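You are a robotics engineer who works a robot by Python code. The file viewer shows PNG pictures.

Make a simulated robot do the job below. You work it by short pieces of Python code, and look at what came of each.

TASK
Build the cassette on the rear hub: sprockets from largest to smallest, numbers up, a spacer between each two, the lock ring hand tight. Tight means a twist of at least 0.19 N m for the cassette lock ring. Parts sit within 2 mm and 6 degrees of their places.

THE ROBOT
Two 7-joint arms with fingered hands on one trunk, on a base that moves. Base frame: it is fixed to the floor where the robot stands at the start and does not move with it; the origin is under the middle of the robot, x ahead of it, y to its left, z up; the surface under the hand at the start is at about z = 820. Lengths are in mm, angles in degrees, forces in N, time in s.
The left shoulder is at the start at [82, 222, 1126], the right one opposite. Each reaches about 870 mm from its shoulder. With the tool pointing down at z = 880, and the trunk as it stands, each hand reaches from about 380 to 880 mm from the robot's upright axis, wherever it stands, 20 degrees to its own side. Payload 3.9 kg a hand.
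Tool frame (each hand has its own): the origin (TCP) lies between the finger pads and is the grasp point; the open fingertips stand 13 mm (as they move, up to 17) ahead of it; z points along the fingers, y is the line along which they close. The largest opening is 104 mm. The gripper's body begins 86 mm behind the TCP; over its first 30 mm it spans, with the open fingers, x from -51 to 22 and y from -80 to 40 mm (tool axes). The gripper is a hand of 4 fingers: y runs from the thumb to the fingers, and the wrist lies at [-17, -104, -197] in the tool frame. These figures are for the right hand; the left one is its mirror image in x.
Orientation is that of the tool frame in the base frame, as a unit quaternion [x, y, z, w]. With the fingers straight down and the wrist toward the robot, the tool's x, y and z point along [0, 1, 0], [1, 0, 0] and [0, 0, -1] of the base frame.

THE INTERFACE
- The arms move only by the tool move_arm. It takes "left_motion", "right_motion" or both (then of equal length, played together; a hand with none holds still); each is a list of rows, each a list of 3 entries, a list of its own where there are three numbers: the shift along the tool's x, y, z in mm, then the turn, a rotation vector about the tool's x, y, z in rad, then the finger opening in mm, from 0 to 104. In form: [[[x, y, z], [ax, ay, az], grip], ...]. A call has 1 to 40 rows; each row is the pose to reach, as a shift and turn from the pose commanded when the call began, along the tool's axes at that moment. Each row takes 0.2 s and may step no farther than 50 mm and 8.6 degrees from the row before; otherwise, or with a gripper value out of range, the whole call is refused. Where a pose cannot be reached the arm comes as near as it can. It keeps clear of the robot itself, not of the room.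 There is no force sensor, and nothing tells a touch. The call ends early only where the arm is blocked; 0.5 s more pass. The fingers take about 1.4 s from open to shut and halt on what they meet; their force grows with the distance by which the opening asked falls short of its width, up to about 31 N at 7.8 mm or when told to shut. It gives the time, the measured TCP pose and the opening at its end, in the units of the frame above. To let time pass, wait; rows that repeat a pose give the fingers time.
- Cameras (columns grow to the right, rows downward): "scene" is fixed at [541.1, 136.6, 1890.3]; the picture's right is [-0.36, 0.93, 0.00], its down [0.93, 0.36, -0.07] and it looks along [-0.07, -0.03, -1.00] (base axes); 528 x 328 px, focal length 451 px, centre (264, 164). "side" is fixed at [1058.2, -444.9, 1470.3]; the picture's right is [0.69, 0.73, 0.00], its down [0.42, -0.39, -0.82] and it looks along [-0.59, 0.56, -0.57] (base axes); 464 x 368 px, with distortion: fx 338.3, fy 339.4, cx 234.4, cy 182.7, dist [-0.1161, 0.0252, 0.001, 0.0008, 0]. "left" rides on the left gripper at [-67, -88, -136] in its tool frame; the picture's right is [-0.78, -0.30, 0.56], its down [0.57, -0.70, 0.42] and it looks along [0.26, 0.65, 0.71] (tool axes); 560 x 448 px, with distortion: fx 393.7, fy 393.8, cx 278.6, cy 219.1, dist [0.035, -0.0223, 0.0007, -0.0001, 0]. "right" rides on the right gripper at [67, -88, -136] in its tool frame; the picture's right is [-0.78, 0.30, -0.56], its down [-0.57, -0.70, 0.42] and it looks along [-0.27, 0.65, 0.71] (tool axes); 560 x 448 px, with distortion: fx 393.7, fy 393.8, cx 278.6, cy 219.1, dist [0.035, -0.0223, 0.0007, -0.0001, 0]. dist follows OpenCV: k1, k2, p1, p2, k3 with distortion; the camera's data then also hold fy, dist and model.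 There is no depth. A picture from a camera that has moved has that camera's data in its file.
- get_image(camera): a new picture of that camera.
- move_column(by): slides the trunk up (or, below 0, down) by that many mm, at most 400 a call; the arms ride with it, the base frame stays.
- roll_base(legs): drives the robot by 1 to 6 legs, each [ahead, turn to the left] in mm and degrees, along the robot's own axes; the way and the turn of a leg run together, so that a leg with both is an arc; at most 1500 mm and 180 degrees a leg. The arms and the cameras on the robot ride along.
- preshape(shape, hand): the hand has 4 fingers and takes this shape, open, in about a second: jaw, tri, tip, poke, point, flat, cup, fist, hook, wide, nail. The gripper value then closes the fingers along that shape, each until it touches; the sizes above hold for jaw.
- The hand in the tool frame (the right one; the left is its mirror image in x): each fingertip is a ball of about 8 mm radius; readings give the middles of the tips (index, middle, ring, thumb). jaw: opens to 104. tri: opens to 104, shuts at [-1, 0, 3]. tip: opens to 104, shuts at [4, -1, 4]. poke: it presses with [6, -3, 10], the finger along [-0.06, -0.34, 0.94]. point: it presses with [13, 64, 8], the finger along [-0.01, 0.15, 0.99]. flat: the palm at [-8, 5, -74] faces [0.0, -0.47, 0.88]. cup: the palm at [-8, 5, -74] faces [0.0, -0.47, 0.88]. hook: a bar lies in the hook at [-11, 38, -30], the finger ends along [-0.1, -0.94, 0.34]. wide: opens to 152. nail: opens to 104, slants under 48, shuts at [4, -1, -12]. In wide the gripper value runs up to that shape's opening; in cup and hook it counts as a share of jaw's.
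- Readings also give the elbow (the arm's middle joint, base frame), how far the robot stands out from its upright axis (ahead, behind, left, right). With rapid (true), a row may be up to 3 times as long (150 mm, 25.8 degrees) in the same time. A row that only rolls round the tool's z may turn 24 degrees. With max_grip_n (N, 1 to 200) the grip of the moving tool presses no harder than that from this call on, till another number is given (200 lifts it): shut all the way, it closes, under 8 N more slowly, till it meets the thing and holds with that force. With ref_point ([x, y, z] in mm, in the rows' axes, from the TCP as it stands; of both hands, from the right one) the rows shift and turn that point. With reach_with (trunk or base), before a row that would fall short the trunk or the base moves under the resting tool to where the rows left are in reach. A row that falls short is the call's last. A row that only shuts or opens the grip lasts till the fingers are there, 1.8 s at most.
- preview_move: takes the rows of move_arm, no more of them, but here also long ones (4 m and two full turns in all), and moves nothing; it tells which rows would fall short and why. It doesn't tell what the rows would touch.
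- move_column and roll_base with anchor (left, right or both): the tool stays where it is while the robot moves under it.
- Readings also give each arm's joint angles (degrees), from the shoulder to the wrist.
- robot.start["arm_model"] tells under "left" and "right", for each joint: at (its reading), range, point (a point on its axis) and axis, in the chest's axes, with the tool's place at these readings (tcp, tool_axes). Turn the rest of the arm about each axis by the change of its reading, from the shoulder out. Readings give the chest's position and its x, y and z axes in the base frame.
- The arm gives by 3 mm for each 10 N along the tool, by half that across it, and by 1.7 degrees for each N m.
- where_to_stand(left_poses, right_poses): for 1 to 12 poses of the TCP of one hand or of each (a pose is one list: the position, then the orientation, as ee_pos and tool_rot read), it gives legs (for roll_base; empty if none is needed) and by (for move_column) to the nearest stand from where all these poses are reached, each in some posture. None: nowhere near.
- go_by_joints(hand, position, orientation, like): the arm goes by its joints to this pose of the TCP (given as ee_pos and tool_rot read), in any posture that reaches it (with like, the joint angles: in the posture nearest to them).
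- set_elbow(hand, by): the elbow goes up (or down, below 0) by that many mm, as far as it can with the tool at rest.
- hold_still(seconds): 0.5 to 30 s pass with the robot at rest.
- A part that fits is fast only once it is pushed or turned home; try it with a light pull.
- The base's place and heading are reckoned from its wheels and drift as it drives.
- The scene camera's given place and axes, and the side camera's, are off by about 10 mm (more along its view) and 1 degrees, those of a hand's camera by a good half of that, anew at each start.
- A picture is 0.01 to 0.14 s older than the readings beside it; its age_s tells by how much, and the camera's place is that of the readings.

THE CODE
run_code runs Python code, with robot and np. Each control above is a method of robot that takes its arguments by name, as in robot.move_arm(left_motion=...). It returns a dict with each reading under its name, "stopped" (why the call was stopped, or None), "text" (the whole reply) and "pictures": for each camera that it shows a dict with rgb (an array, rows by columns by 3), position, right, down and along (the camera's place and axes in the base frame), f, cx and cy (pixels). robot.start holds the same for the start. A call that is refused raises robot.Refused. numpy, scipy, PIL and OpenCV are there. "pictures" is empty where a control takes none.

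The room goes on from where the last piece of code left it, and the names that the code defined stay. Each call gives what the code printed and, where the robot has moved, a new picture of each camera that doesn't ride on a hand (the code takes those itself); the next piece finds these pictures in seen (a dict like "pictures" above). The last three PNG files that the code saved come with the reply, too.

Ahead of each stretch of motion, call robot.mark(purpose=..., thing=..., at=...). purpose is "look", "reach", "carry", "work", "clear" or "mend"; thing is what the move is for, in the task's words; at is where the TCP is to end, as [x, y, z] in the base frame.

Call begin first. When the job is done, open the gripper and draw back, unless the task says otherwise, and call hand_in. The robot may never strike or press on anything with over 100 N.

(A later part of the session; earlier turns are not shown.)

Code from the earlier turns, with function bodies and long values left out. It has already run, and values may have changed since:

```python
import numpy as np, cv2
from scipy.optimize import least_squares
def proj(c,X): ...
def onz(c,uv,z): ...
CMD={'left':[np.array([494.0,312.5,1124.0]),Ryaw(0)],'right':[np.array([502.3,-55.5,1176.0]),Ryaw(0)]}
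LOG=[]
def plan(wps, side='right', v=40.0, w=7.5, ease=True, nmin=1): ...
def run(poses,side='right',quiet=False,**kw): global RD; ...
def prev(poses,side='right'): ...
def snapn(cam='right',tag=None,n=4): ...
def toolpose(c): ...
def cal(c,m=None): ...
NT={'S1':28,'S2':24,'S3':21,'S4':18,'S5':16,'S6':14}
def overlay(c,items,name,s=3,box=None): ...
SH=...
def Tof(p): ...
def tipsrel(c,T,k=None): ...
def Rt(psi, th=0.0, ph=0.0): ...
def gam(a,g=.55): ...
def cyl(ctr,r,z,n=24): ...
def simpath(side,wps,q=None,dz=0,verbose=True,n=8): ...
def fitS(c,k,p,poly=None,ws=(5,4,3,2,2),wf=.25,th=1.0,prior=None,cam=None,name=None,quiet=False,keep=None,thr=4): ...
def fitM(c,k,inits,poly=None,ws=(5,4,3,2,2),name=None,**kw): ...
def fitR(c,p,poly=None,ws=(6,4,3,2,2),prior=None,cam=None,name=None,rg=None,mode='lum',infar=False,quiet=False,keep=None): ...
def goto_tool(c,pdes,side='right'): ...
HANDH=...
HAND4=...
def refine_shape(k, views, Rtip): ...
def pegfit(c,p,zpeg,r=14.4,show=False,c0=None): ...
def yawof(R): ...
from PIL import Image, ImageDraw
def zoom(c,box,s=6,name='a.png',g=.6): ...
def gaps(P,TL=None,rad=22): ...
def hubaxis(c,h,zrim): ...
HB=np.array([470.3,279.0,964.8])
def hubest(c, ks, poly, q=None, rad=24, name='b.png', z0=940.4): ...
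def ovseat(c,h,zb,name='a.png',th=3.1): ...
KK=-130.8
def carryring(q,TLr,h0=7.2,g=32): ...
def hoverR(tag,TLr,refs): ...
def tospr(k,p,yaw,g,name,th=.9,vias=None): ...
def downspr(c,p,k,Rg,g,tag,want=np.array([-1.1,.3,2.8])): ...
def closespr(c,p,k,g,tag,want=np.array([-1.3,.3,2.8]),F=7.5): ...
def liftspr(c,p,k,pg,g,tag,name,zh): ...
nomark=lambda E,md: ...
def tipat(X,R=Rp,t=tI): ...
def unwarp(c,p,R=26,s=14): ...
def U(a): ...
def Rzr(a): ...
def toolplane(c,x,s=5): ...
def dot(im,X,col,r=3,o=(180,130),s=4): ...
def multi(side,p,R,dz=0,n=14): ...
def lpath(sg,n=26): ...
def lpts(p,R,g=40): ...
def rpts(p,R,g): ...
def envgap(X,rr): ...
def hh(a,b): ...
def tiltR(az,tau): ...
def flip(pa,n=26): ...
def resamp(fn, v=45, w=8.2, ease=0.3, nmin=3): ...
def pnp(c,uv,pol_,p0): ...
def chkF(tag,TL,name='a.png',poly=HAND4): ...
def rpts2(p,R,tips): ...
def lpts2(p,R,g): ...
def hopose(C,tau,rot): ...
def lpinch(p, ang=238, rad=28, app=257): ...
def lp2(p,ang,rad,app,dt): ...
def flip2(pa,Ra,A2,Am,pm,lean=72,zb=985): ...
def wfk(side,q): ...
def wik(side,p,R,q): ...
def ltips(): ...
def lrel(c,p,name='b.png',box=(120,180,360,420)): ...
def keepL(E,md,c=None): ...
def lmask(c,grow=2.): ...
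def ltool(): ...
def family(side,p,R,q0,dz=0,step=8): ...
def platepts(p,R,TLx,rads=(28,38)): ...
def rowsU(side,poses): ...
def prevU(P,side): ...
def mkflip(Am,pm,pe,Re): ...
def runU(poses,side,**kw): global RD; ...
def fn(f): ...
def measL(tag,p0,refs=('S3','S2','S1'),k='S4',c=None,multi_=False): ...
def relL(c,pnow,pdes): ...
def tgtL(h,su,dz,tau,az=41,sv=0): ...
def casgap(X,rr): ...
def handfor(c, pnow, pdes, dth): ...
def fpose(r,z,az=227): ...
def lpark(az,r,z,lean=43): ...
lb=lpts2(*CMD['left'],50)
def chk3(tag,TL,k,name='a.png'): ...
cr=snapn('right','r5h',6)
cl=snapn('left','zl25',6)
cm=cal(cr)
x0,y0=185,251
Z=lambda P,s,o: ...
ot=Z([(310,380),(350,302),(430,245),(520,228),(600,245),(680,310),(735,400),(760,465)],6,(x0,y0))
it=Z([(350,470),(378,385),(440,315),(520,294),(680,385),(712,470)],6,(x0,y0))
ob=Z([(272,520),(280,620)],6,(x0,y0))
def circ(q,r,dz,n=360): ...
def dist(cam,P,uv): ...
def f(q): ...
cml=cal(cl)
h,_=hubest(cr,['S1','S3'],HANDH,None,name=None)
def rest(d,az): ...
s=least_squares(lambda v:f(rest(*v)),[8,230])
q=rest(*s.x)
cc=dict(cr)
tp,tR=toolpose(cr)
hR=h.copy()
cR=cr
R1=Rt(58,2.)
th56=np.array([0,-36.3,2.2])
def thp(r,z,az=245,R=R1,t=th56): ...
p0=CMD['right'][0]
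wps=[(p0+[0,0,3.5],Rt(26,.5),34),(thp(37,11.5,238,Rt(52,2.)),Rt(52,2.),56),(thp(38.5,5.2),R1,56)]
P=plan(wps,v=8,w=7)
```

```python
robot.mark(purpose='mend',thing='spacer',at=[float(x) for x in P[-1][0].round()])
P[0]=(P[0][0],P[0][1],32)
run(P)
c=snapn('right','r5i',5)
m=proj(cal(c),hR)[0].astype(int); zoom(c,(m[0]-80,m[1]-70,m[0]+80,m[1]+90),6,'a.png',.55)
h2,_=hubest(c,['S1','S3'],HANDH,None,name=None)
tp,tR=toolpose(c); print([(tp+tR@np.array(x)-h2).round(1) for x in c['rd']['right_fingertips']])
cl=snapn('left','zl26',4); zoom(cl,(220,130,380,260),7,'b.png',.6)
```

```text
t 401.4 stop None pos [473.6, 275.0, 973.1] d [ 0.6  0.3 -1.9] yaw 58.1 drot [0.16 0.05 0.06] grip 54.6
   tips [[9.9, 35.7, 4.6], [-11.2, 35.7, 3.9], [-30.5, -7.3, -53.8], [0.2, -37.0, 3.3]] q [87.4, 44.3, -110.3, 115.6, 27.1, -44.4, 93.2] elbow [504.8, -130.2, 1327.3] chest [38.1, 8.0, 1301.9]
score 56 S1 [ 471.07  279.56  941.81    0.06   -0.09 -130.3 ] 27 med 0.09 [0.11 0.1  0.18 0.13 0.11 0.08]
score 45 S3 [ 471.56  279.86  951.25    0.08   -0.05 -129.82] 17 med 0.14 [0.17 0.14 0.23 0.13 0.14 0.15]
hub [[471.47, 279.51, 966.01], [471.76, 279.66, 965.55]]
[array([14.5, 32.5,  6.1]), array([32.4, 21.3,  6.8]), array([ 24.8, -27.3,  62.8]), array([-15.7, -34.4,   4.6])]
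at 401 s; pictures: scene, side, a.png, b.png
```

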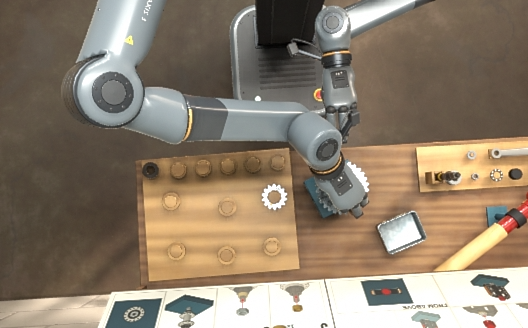

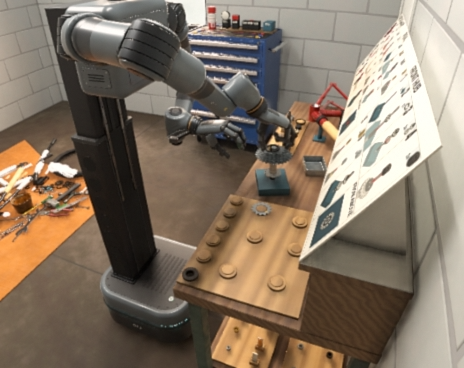

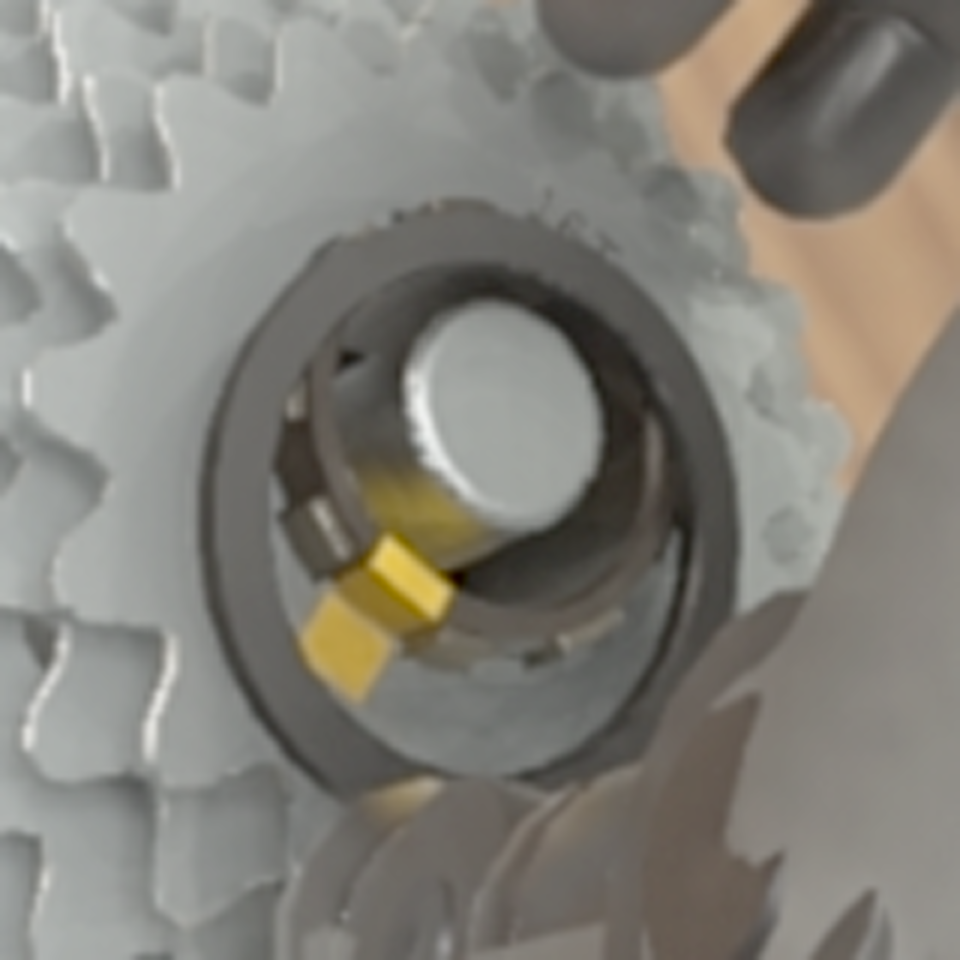

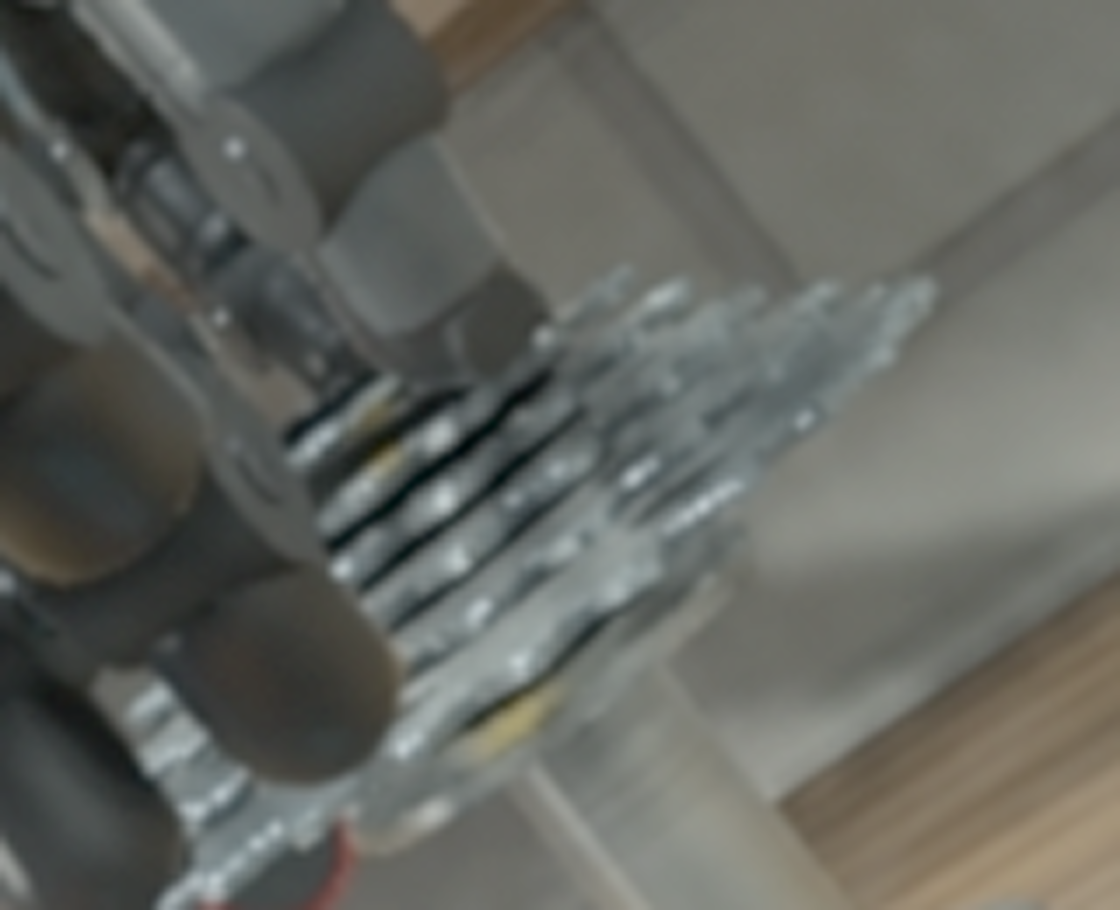

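```python
h=h2.copy(); ci=c
poly=np.array([[560,180],[430,120],[350,120],[290,160],[258,225],[262,250],[300,275],[335,280],[335,340],[300,370],[285,385],[235,385],[213,420],[225,448],[560,448]],float)
print(m)
q=fitR(ci,rest(7,235),poly,name='a.png'); d=q[:3]-h; print(d.round(2),np.hypot(*d[:2]),np.degrees(np.arctan2(d[1],d[0])))
```

```text
[255 314]
ring [468.4  272.33 967.91  10.57  -3.03] 82 med 0.22 [0.12 0.05 0.2  0.27 0.2 ]
[-3.21 -7.26  2.13] 7.93537093816891 -113.87139417477329
at 401 s; pictures: a.png
```

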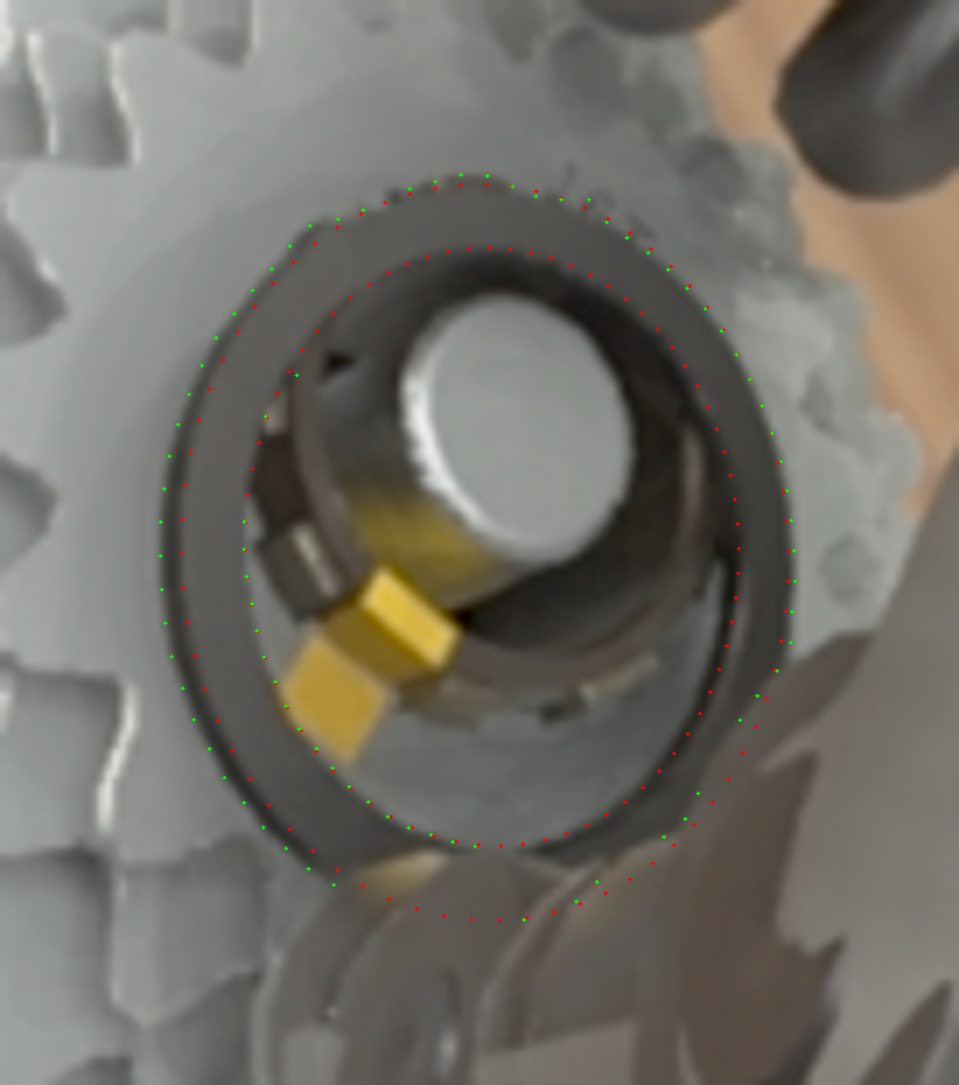

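```python
p0,R0=CMD['right']; u=U(65.5)
P=[(p0+u*s+[0,0,-.5],R0,56) for s in (2.5,5,7.2,9,10.4,11.3)]
robot.mark(purpose='mend',thing='spacer',at=[float(x) for x in P[-1][0].round()])
run(P)
c=snapn('right','r5j',5)
m=proj(cal(c),h)[0].astype(int); zoom(c,(m[0]-80,m[1]-70,m[0]+80,m[1]+90),6,'a.png',.55)
h2,_=hubest(c,['S1','S3'],HANDH,None,name=None)
tp,tR=toolpose(c); print([(tp+tR@np.array(x)-h2).round(1) for x in c['rd']['right_fingertips']])
cl=snapn('left','zl27',4); zoom(cl,(220,130,380,260),7,'b.png',.6)
```

```text
t 402.9 stop None pos [477.4, 284.2, 975.4] d [-0.3 -0.8  0.9] yaw 57.8 drot [ 0.02 -0.03 -0.16] grip 55.0
   tips [[9.9, 35.7, 4.6], [-11.2, 35.7, 3.9], [-30.5, -7.3, -53.8], [0.2, -37.0, 3.3]] q [87.6, 42.8, -109.8, 113.5, 28.7, -43.8, 92.5] elbow [501.6, -121.3, 1330.9] chest [38.0, 8.1, 1301.9]
score 51 S1 [ 471.67  280.75  941.37    0.06   -0.06 -130.39] 26 med 0.08 [0.16 0.15 0.31 0.14 0.12 0.08]
score 39 S3 [ 472.26  281.09  950.88    0.2    -0.18 -129.89] 17 med 0.22 [0.17 0.14 0.27 0.14 0.14 0.15]
hub [[472.07, 280.7, 965.57], [472.46, 280.89, 965.18]]
[array([18.9, 41.8,  6.6]), array([36.7, 30.6,  7.3]), array([ 29. , -17.9,  63.3]), array([-11.6, -24.9,   5.1])]
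at 403 s; pictures: scene, side, a.png, b.png
```

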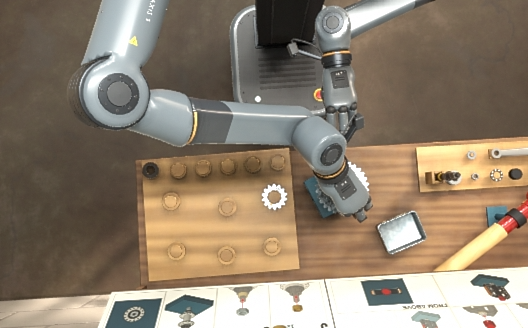

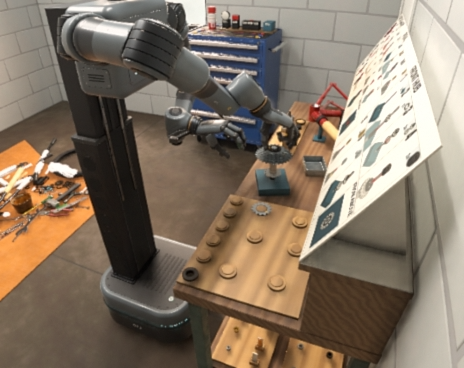

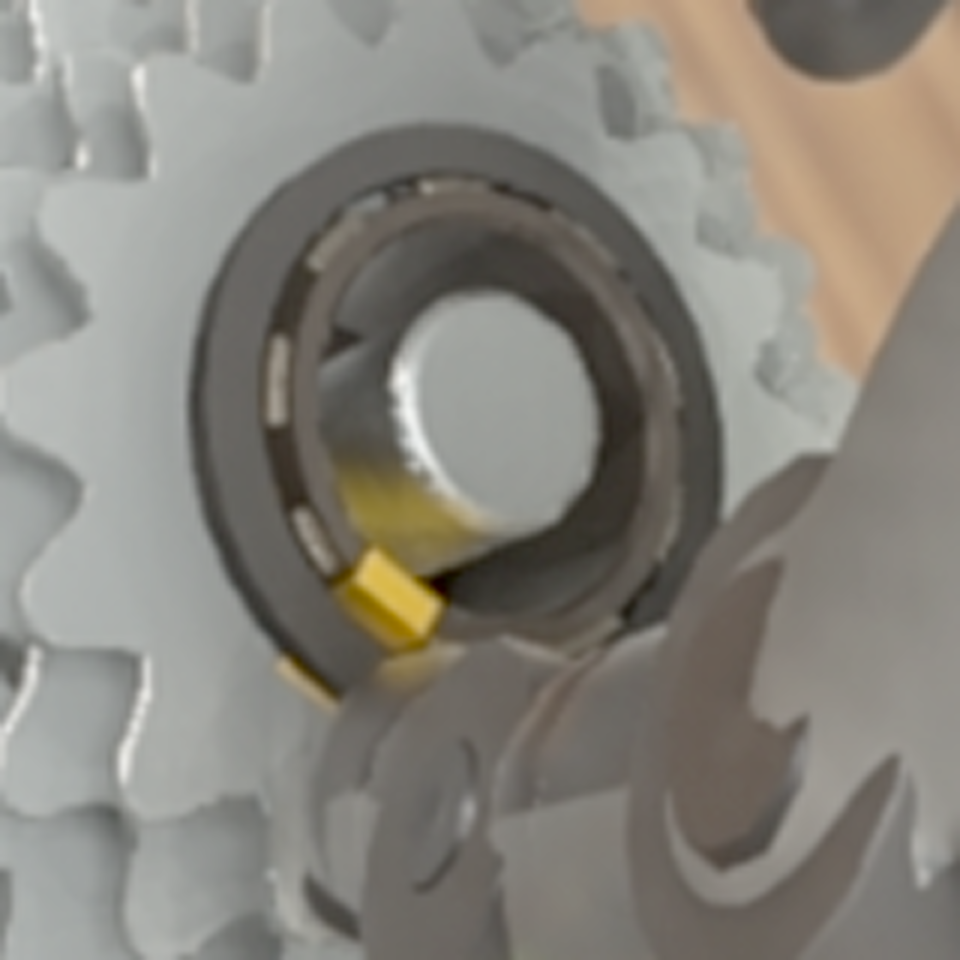

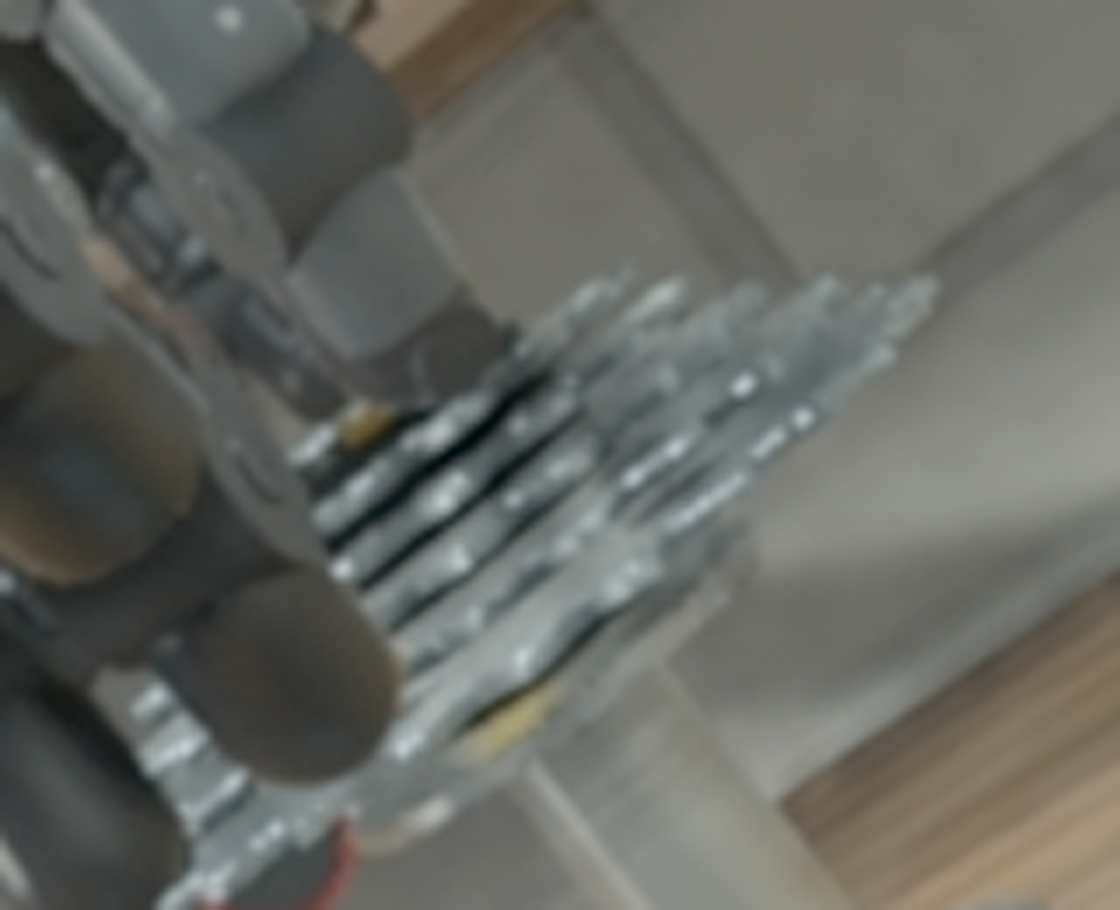

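```python
h=h2.copy()
ovseat(c,h,h[2]-4.4,'a.png')
poly=np.array([[560,180],[430,120],[350,120],[290,160],[275,225],[280,250],[320,270],[300,315],[282,335],[262,345],[235,350],[218,375],[213,420],[225,448],[560,448]],float)
q=fitR(c,np.r_[h[:2],h[2]-1.3,0,0],poly,name='b.png',keep=lambda E:E['idx']<72); print((q[:3]-h).round(2))
print(SH['S6'],NT['S6'],SH['S5'])
```

```text
ring [471.6  280.68 965.36   0.33  -0.08] 43 med 0.04 [0.43 0.24 0.77 0.4  0.42]
[-0.66 -0.11 -0.01]
[30.65093325  5.46476929 -0.         -0.          0.1813098 ] 14 [ 34.35         5.48901204   0.           0.         -11.10407881]
at 403 s; pictures: a.png, b.png
```

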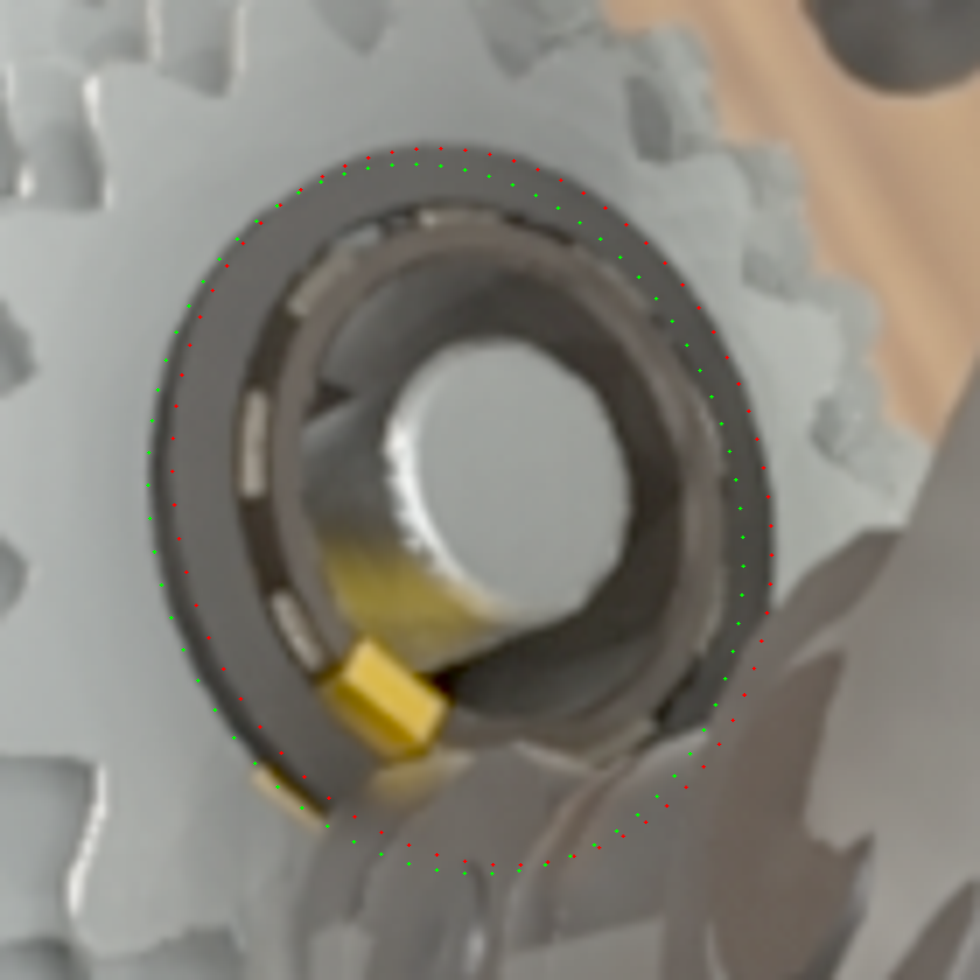

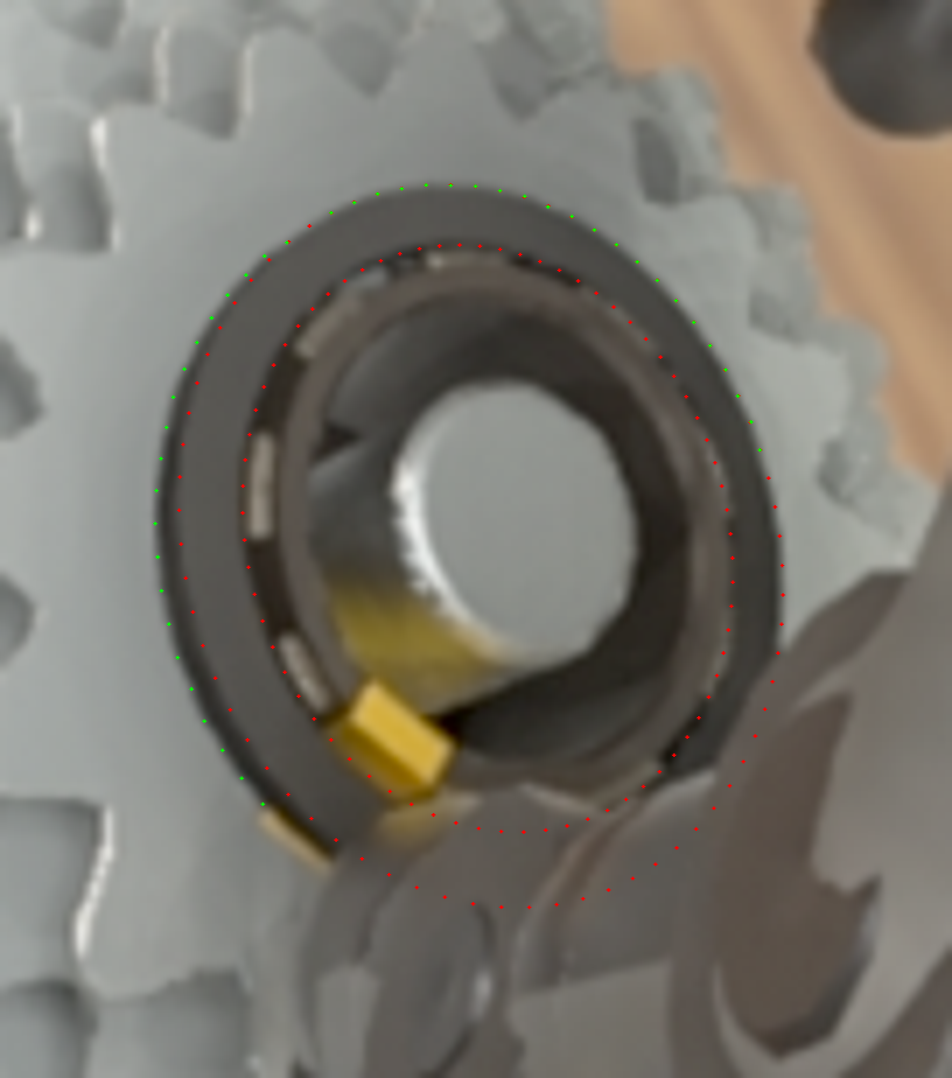

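```python
L={c_['tag']:c_ for c_ in LOG}
for t in ['s5','s5a','s5b','s5c','s5d','s5e','s5f','s5g','s5h','s5i','s5j','s5k']:
    c_=L[t]; tp,tR=toolpose(c_); print(t,tp.round(1),'cmd',c_['cmd']['right'][0].round(1),round(yawof(tR),1),c_['rd'].get('right_gripper',None) or [ (k,v) for k,v in c_['rd'].items() if 'right' in k and ('open' in k or 'grip' in k)],c_['rd']['right_fingertips'],np.round(c_['rd']['right_joint angles']))
for t in ['s5','s5a','s5b','r5a','r5b','r4a']:
    print(t,proj(cal(L[t]),np.array([546,149,839.7])).round())
zoom(seen['scene'],(250,170,300,220),14,'a.png',1)
print(onz(cal(seen['scene']) if 'cam' in seen['scene'] else seen['scene'],np.array([[274.,196.5]]),839.7))
```

```text
s5 [ 560.7  146.7 1715.1] cmd [467.8 279.5 983.7] 179.7 [('right_grip_width', 58.6)] [[10.6, 37.2, 3.5], [-10.7, 37.3, 3.8], [-33.6, 36.9, -0.2], [0.0, -39.2, 3.4]] [  85.   36. -102.  115.   38.  -74.  115.]
s5a [703.5  90.2 857.7] cmd [704.   90.3 860.4] -27.8 [('right_grip_width', 78.2)] [[11.1, 46.5, 4.5], [-11.2, 46.3, 3.8], [-30.2, -6.3, -53.5], [0.0, -48.4, 3.0]] [  70.   42. -105.   83.   46.  -71.  131.]
s5b [ 560.7  146.7 1715.1] cmd [704.   90.3 860.4] 179.7 [('right_grip_width', 78.2)] [[11.1, 46.5, 4.5], [-11.2, 46.3, 3.8], [-30.2, -6.3, -53.5], [0.0, -48.4, 3.0]] [  70.   42. -105.   83.   46.  -71.  131.]
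s5c [717.6  99.9 844.4] cmd [717.4  99.1 844.1] -27.3 [('right_grip_width', 70.9)] [[11.6, 43.3, 3.7], [-10.8, 43.1, 3.9], [-30.2, -6.3, -53.5], [0.2, -44.2, 2.6]] [  69.   38. -104.   76.   47.  -68.  128.]
s5d [718.9  99.  842.4] cmd [717.8  98.7 842.7] -27.4 [('right_grip_width', 61.3)] [[10.0, 38.4, 4.1], [-11.1, 39.2, 3.8], [-30.4, -7.4, -58.1], [0.0, -38.5, 3.4]] [  68.   38. -104.   76.   47.  -68.  128.]
s5e [710.2  94.9 863.5] cmd [709.7  94.9 862.7] -27.4 [('right_grip_width', 61.4)] [[10.0, 38.4, 4.1], [-11.1, 39.2, 3.8], [-30.3, -4.9, -63.4], [0.0, -38.5, 3.4]] [  71.   42. -105.   82.   48.  -71.  130.]
s5f [587.7 150.7 867.9] cmd [587.  150.5 868.1] 75.2 [('right_grip_width', 61.3)] [[10.0, 38.4, 4.1], [-11.1, 39.2, 3.8], [-30.3, -4.9, -63.4], [0.0, -38.5, 3.4]] [  77.   56. -121.   94.    6.   -4.   85.]
s5g [468.8 280.1 973.7] cmd [467.1 279.6 973.9] 75.1 [('right_grip_width', 61.3)] [[10.0, 38.4, 4.1], [-11.1, 39.2, 3.8], [-30.3, -4.9, -63.4], [0.0, -38.5, 3.4]] [ 100.   42. -125.  111.   16.  -22.   99.]
s5h [467.  278.9 968.8] cmd [465.8 278.6 969.2] 75.6 [('right_grip_width', 61.3)] [[10.0, 38.4, 4.1], [-11.1, 39.2, 3.8], [-30.3, -4.9, -63.4], [0.0, -38.5, 3.4]] [  99.   42. -124.  111.   15.  -22.   99.]
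s5i [466.6 279.2 966.4] cmd [466.5 279.7 967.9] 75.1 [('right_grip_width', 61.4)] [[10.5, 37.4, 3.7], [-11.1, 39.2, 3.8], [-30.3, -4.9, -63.4], [0.8, -39.4, 3.3]] [ 102.   40. -127.  110.   21.  -20.   98.]
s5j [467.7 278.4 966.7] cmd [466.2 279.4 966.5] 75.2 [('right_grip_width', 61.4)] [[10.5, 37.4, 3.7], [-11.1, 39.2, 3.8], [-30.3, -4.9, -63.4], [0.8, -39.4, 3.3]] [ 102.   40. -127.  110.   20.  -20.   98.]
s5k [466.9 278.8 984.7] cmd [466.2 279.4 984.5] 75.2 [('right_grip_width', 80.3)] [[10.8, 46.4, 3.9], [-11.0, 47.3, 3.8], [-28.9, -7.2, -53.3], [-0.4, -48.6, 3.1]] [ 105.   40. -127.  112.   23.  -19.   98.]
Traceback (most recent call last):
  File "code416", line 5, in <module>
    print(t,proj(cal(L[t]),np.array([546,149,839.7])).round())
                 ~~~^^^^^^
  File "code12", line 15, in cal
    def cal(c,m=None): return camfrom(c,*toolpose(c),MOUNT if m is None else m)
                              ~~~~~~~^^^^^^^^^^^^^^^^^^^^^^^^^^^^^^^^^^^^^^^^^^
  File "code12", line 10, in camfrom
    d={k:c[k] for k in ('f','fy','cx','cy','dist')}
         ~^^^
KeyError: 'fy'
at 403 s; pictures: none, as the robot has not moved
```

```python
for c_ in LOG[-70:]:
    if c_['cam']=='right':
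        cm_=cal(c_); d=np.array([546,149,839.7])-cm_['position']
        if d@cm_['along']>0:
            uv=proj(cm_,np.array([546,149,839.7]))[0]
            if 0<uv[0]<560 and 0<uv[1]<448: print(c_['tag'],uv.round(),np.linalg.norm(d).round())
zoom(seen['scene'],(250,170,300,220),14,'a.png',1)
```

```text
z8 [270. 328.] 179.0
z9 [273. 334.] 199.0
y0 [273. 333.] 199.0
y1 [273. 334.] 199.0
y2 [273. 334.] 199.0
y3 [273. 334.] 199.0
r4a [37. 29.] 250.0
r4c [41. 23.] 251.0
r4d [339. 444.] 361.0
r4e [341. 446.] 360.0
r4f [346. 444.] 357.0
r4g [346. 444.] 357.0
r4h [329. 445.] 371.0
s5c [285. 171.] 198.0
s5f [162. 308.] 182.0
r5g [333. 442.] 365.0
r5h [333. 442.] 365.0
at 403 s; pictures: a.png
```

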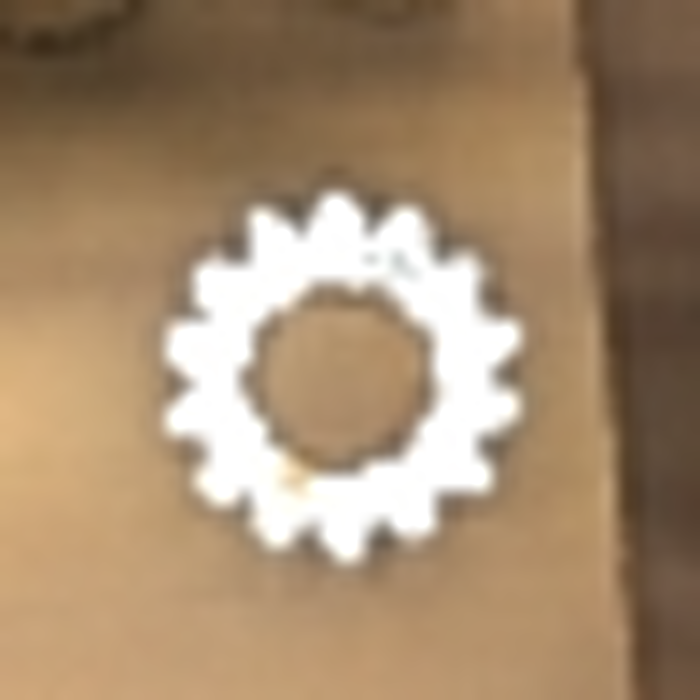

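```python
none=np.array([[559,447],[560,447],[560,448]],float)
for t,nm in (('r4a','a.png'),('s5f','b.png'),('y3','c.png')):
    c_=L[t]; uv=proj(cal(c_),np.array([546,149,839.7]))[0].astype(int)
    zoom(c_,(max(uv[0]-90,0),max(uv[1]-90,0),uv[0]+90,min(uv[1]+90,448)),4,nm,.8)
```

```text
at 403 s; pictures: a.png, b.png, c.png
```

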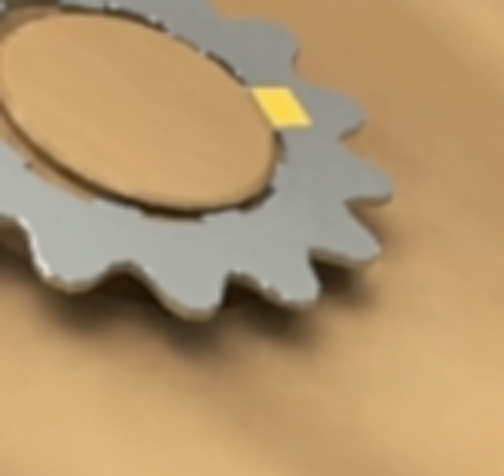

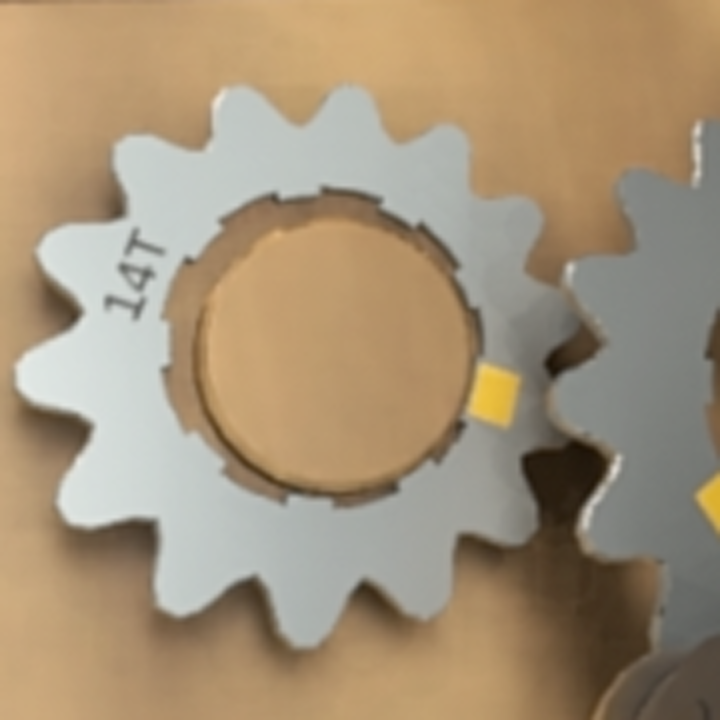

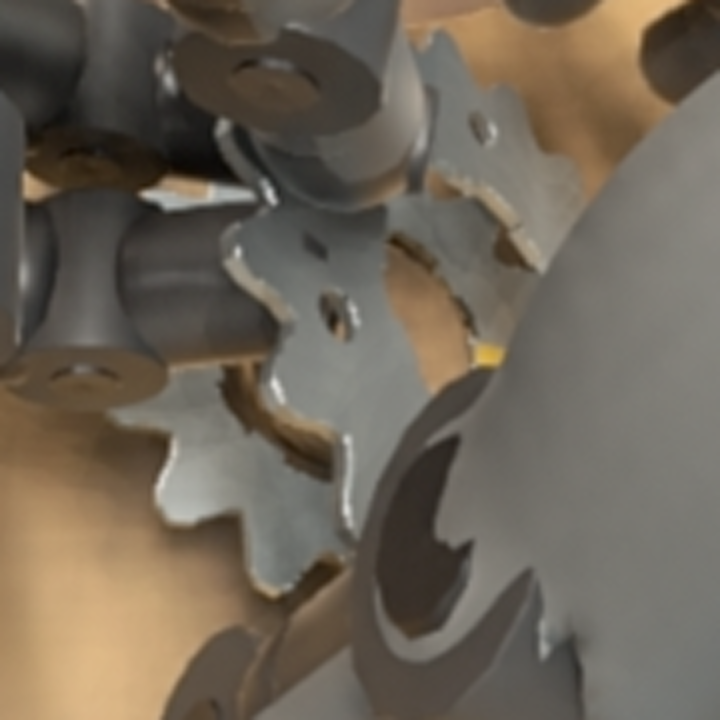

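```python
c6=L['s5f']; poly6=np.array([[205,230],[560,230],[560,448],[205,448]],float)
p6=fitM(c6,'S6',[[546+dx,149+dy,839.7,0,0,k_] for dx in(-2,0,2) for dy in (-2,0,2) for k_ in (2,)],poly=poly6,name='a.png')
for yaw in (-36.4,-10.7):
    print(yaw); simpath('right',[(np.array([546,149,860.]),Rt(yaw+133.5,.5)),(np.array([540,170,960.]),Rt(yaw+100,.5)),(np.array([500,240,985.]),Rt(yaw+50,.5)),(np.array([470,279,972.]),Rt(yaw,.5))])
print(robot.start['arm_model']['right']['joints'] if 'joints' in robot.start['arm_model']['right'] else robot.start['arm_model']['right'])
```

```text
score 32 S6 [542.89 147.7  845.96  -3.22   8.08   2.26] 27 med 0.24 [0.13 0.15 0.39 0.31 0.28 0.14]
-36.4
  q [  80.   53. -126.   94.   14.    9.   62.] err 0.0 elbow [ 502. -187. 1305.] wrist [ 576.   46. 1056.] n 540
  q [  88.   63. -119.  118.   23.  -26.   82.] err 0.0 elbow [ 494. -221. 1353.] wrist [ 508.   67. 1156.] n 488
  q [  86.   40. -104.  117.   42.  -77.  122.] err 0.0 elbow [ 502. -107. 1322.] wrist [ 401.  199. 1181.] n 447
  q [  82.   15.  -92.   91.   66. -106.  156.] err 0.0 elbow [ 458.    0. 1266.] wrist [ 375.  328. 1168.] n 478
-10.7
  q [  88.   42. -138.   82.   16.   32.   50.] err 0.0 elbow [ 504. -128. 1320.] wrist [ 618.   69. 1056.] n 588
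  q [  99.   58. -133.  110.   25.    1.   68.] err 0.0 elbow [ 493. -187. 1392.] wrist [ 556.   64. 1156.] n 530
  q [  90.   47. -111.  120.   33.  -56.  106.] err 0.0 elbow [ 503. -139. 1348.] wrist [ 429.  160. 1181.] n 456
  q [  86.   22. -100.  103.   56.  -93.  141.] err 0.0 elbow [ 476.  -25. 1296.] wrist [ 363.  282. 1168.] n 448
{'at': [94.17, 58.93, -46.23, 100.67, -102.66, 102.16, -121.76], 'range': [[-66.0, 170.0], [-23.0, 147.0], [-147.0, 147.0], [2.0, 144.0], [-164.0, 164.0], [-115.0, 115.0], [-172.0, 172.0]], 'point': [[69.8, -153.6, 0.1], [90.3, -216.6, 21.1], [154.8, -270.4, 42.7], [318.2, -374.2, 108.9], [373.4, -297.7, 171.3], [397.4, -72.7, 250.6], [430.5, -72.7, 206.6]], 'axis': [[-0.0001, -0.9554, 0.2955], [0.0728, -0.2947, -0.9528], [0.7441, -0.6201, 0.2487], [-0.512, -0.2901, 0.8085], [0.284, 0.8311, 0.4781], [-0.6788, 0.5264, -0.5119], [0.6021, 0.0, -0.7984]], 'slides': [False, False, False, False, False, False, False], 'tcp': [501.9, -55.9, 54.1], 'tool_axes': [[0.0, 1.0, 0.0], [1.0, 0.0, 0.0004], [0.0004, 0.0, -1.0]]}
at 403 s; pictures: a.png
```

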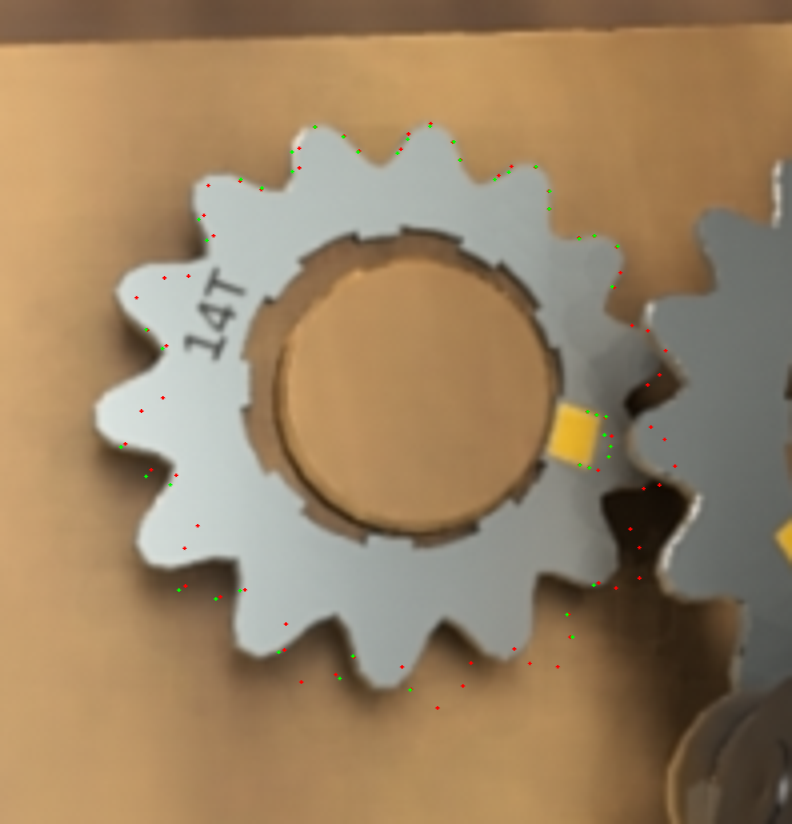

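```python
uv=Z([(537,205),(455,127),(350,86),(235,87),(122,140),(42,245),(20,375),(65,520),(170,612),(303,647),(437,615),(527,540)],4,(72,218))
p6=pnp(c6,uv,[(30.34,360/14*i) for i in range(2,14)],[546,149,839.7,0,0,2])
p6=fitS(c6,'S6',p6,poly6,(3,2,2)); ps=refine_shape('S6',[(c6,p6,poly6)],30.34); p6=fitS(c6,'S6',ps[0],poly6,(2,2),name='a.png')
print(toolpose(c6)[0])
```

```text
pnp [542.3 150.2 840.1   0.9   1.9  -1.7] rms 0.58
S6 [542.42 151.09 838.2   -0.13   0.02  -2.35] 40 med 0.11 [0.07 0.1  0.22 0.22 0.26 0.08]
S6 [30.34  5.46 -0.   -0.   -0.07] [ 0.373  0.14   0.396 21.79   3.026] med 0.06
   [541.96 150.39 839.96  -0.1    0.31  -2.07]
S6 [541.96 150.39 839.96  -0.1    0.32  -2.07] 40 med 0.06 [0.07 0.09 0.21 0.22 0.24 0.08]
[587.70472686 150.74081553 867.93100443]
at 403 s; pictures: a.png
```

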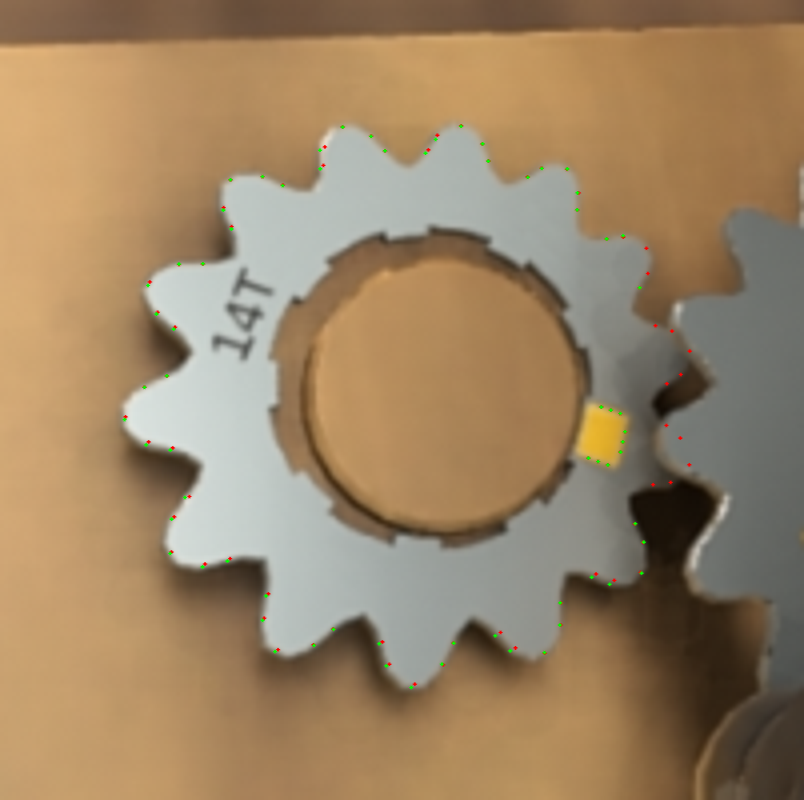

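```python
gul=p6[5]+SH['S6'][4]+360/14*11.5; psi6=(gul-175.7); print('gullet',gul,'psi',psi6,'place',psi6+KK-p6[5])
R6=Rt(psi6,.5); TL6=np.array([-2.5,-.2,2.1])
g6=p6[:3]-R6@TL6; print(g6)
p0,R0=CMD['right']
wps=[(p0+U(245)*3+[0,0,12],Rt(60,2),58),(np.array([510,215,985.]),Rt(85,1),66),(np.array([545,140,925.]),Rt(110,.5),68),(g6+[1,-2,20],R6,68)]
P=plan(wps,v=36,w=7.5); gaps(P); print(prev(P))
tips=[[11,42,4],[-11,42,4],[-30,-7,-54],[0,-43,3]]
print(np.array([envgap(*rpts2(p,R,tips)) for p,R,g in P]).round())
print('left gap',min(hh(rpts2(p,R,tips),lb) for p,R,g in P))
```

```text
gullet 293.56710643566316 psi 117.86710643566317 place -10.85956367436741
[539.66948939 149.3866272  842.05786312]
rows 13 min gaps hand/body/wrist/cam/poster/part [ 14.  52.  99. 161.  98.  99.] from row 3 [ 14.  52. 101. 163.  98.  99.]
every row is in reach
right fingertips at the last pose, as now bent (base frame): [[515.0, 174.0, 858.0], [534.0, 184.0, 858.0], [571.0, 154.0, 915.0], [558.0, 114.0, 858.0]]
[[ 22.  14. 132. 185.]
 [ 22.  18. 132. 189.]
 [ 22.  14. 132. 196.]
 [ 24.  10. 132. 209.]
 [ 23.  10. 132. 227.]
 [ 22.  18. 131. 247.]
 [ 14.  38. 121. 272.]
 [ 28.  57. 102. 298.]
 [ 35.  68.  81. 313.]
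 [ 33.  63.  62. 315.]
 [ 32.  56.  43. 314.]
 [ 34.  54.  25. 312.]
 [ 34.  50.   9. 308.]]
left gap 64.69818988371878
at 403 s; pictures: scene, side
```

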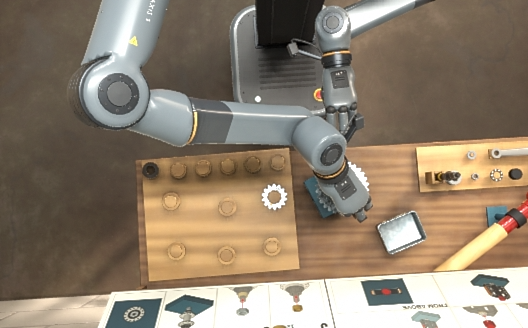

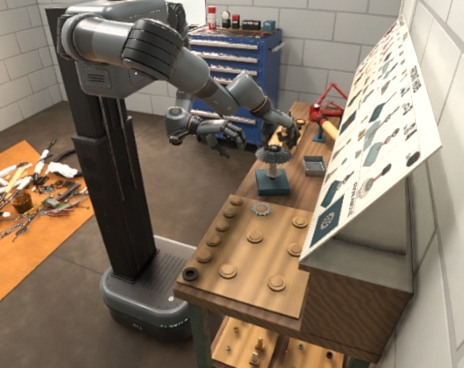

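```python
wps=[(p0+U(245)*3+[0,0,15],Rt(60,2),58),(np.array([512,212,992.]),Rt(85,1),66),(np.array([546,138,928.]),Rt(110,.5),68),(g6+[1,-1,17],R6,68)]
P=plan(wps,v=36,w=7.5); print(np.array([envgap(*rpts2(p,R,tips)) for p,R,g in P]).min(0).round())
robot.mark(purpose='reach',thing='14T sprocket',at=[540,149,842])
run(P)
c=snapn('right','s6a',4); p=fitS(c,'S6',p6,poly=HAND4,ws=(8,6,4,3,2,2),name='a.png'); tipsrel(c,Tof(p),'S6'); Image.fromarray(c['rgb']).save('b.png')
```

```text
[ 21.  15.   6. 186.]
t 405.8 stop None pos [541.2, 146.3, 856.7] d [ 0.5 -2.1 -2.4] yaw 118.0 drot [-0.08  0.21  0.15] grip 66.7
   tips [[10.8, 40.2, 4.0], [-11.1, 41.2, 3.6], [-30.5, -7.3, -53.8], [-1.7, -41.7, 2.7]] q [86.5, 44.8, -135.9, 85.3, 15.0, 27.3, 52.6] elbow [503.6, -142.7, 1317.2] chest [36.0, 8.8, 1299.9]
S6 [542.14 147.96 842.21  -0.47  -0.2   -2.13] 26 med 0.09 [0.06 0.28 0.38 0.28 0.31 0.09]
   tip r 41.7 ang 137.0 h 12.3 frac 0.33
   tip r 42.1 ang 106.7 h 12.6 frac 0.15
   tip r 30.7 ang 14.0 h 69.1 frac 0.55
   tip r 42.0 ang -59.1 h 12.1 frac 0.70
   in tool [-1.29  0.09 15.57] axis [0.19 0.99] tool [541.17 147.18 857.78]
at 406 s; pictures: scene, side, a.png, b.png
```

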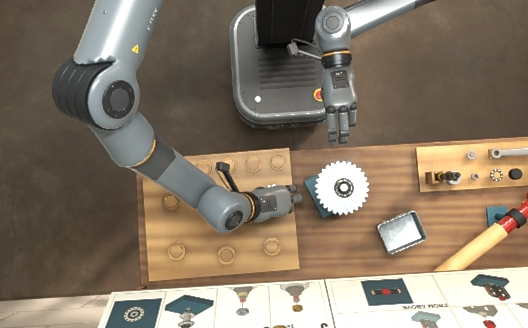

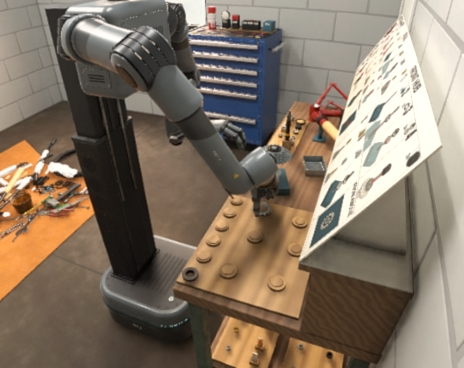

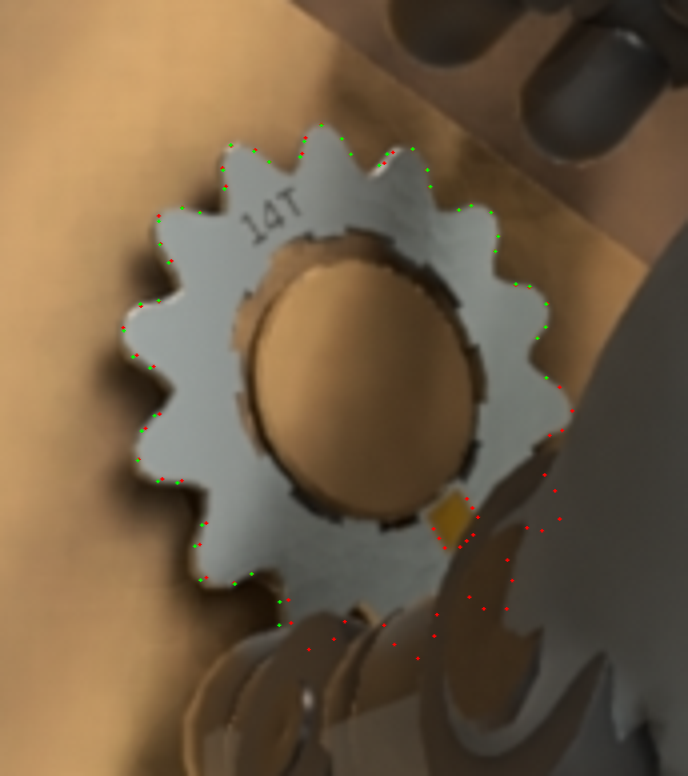

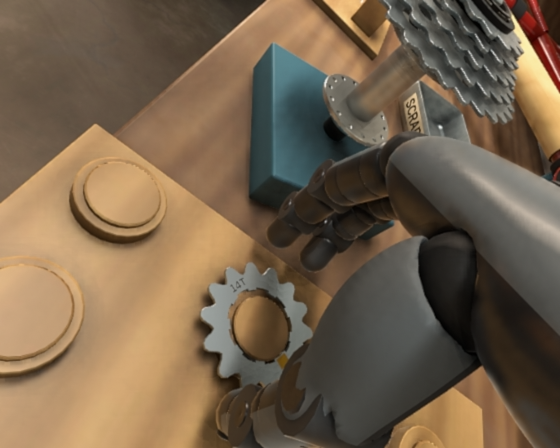

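```python
pg=pegfit(c,p,p[2]+.3); print('peg rel plate',pg)
t=goto_tool(c,p[:3]-R6@np.array([-2.5,-.2,3.2]))
P=plan([(t,R6,63)],v=5,nmin=3); run(P)
c=snapn('right','s6b',5); p=fitS(c,'S6',p,poly=HAND4,ws=(6,4,3,2,2),name='a.png'); tipsrel(c,Tof(p),'S6')
pg=pegfit(c,p,p[2]+.3); print('peg rel plate',pg)
```

```text
peg rel plate [ 0.85 -0.5 ]
t 406.8 stop None pos [539.5, 148.2, 846.2] d [ 0.1  0.1 -0.5] yaw 118.0 drot [0.06 0.13 0.15] grip 62.8
   tips [[9.9, 39.2, 4.3], [-11.0, 38.9, 4.1], [-30.5, -7.3, -53.8], [0.5, -40.2, 3.1]] q [84.7, 43.9, -135.3, 84.0, 15.3, 26.9, 51.8] elbow [503.7, -141.3, 1308.8] chest [35.8, 8.7, 1299.8]
S6 [542.65 149.03 839.71  -0.6   -0.18  -2.22] 23 med 0.15 [0.07 0.31 0.41 0.28 0.37 0.11]
   tip r 41.8 ang 137.1 h 1.7 frac 0.34
   tip r 40.7 ang 107.8 h 1.9 frac 0.20
   tip r 29.3 ang 15.2 h 58.8 frac 0.59
   tip r 39.5 ang -63.8 h 1.3 frac 0.52
   in tool [-2.26 -0.86  5.19] axis [0.04 1.13] tool [540.29 148.7  844.91]
peg rel plate [ 0.85 -0.65]
at 407 s; pictures: scene, side, a.png
```

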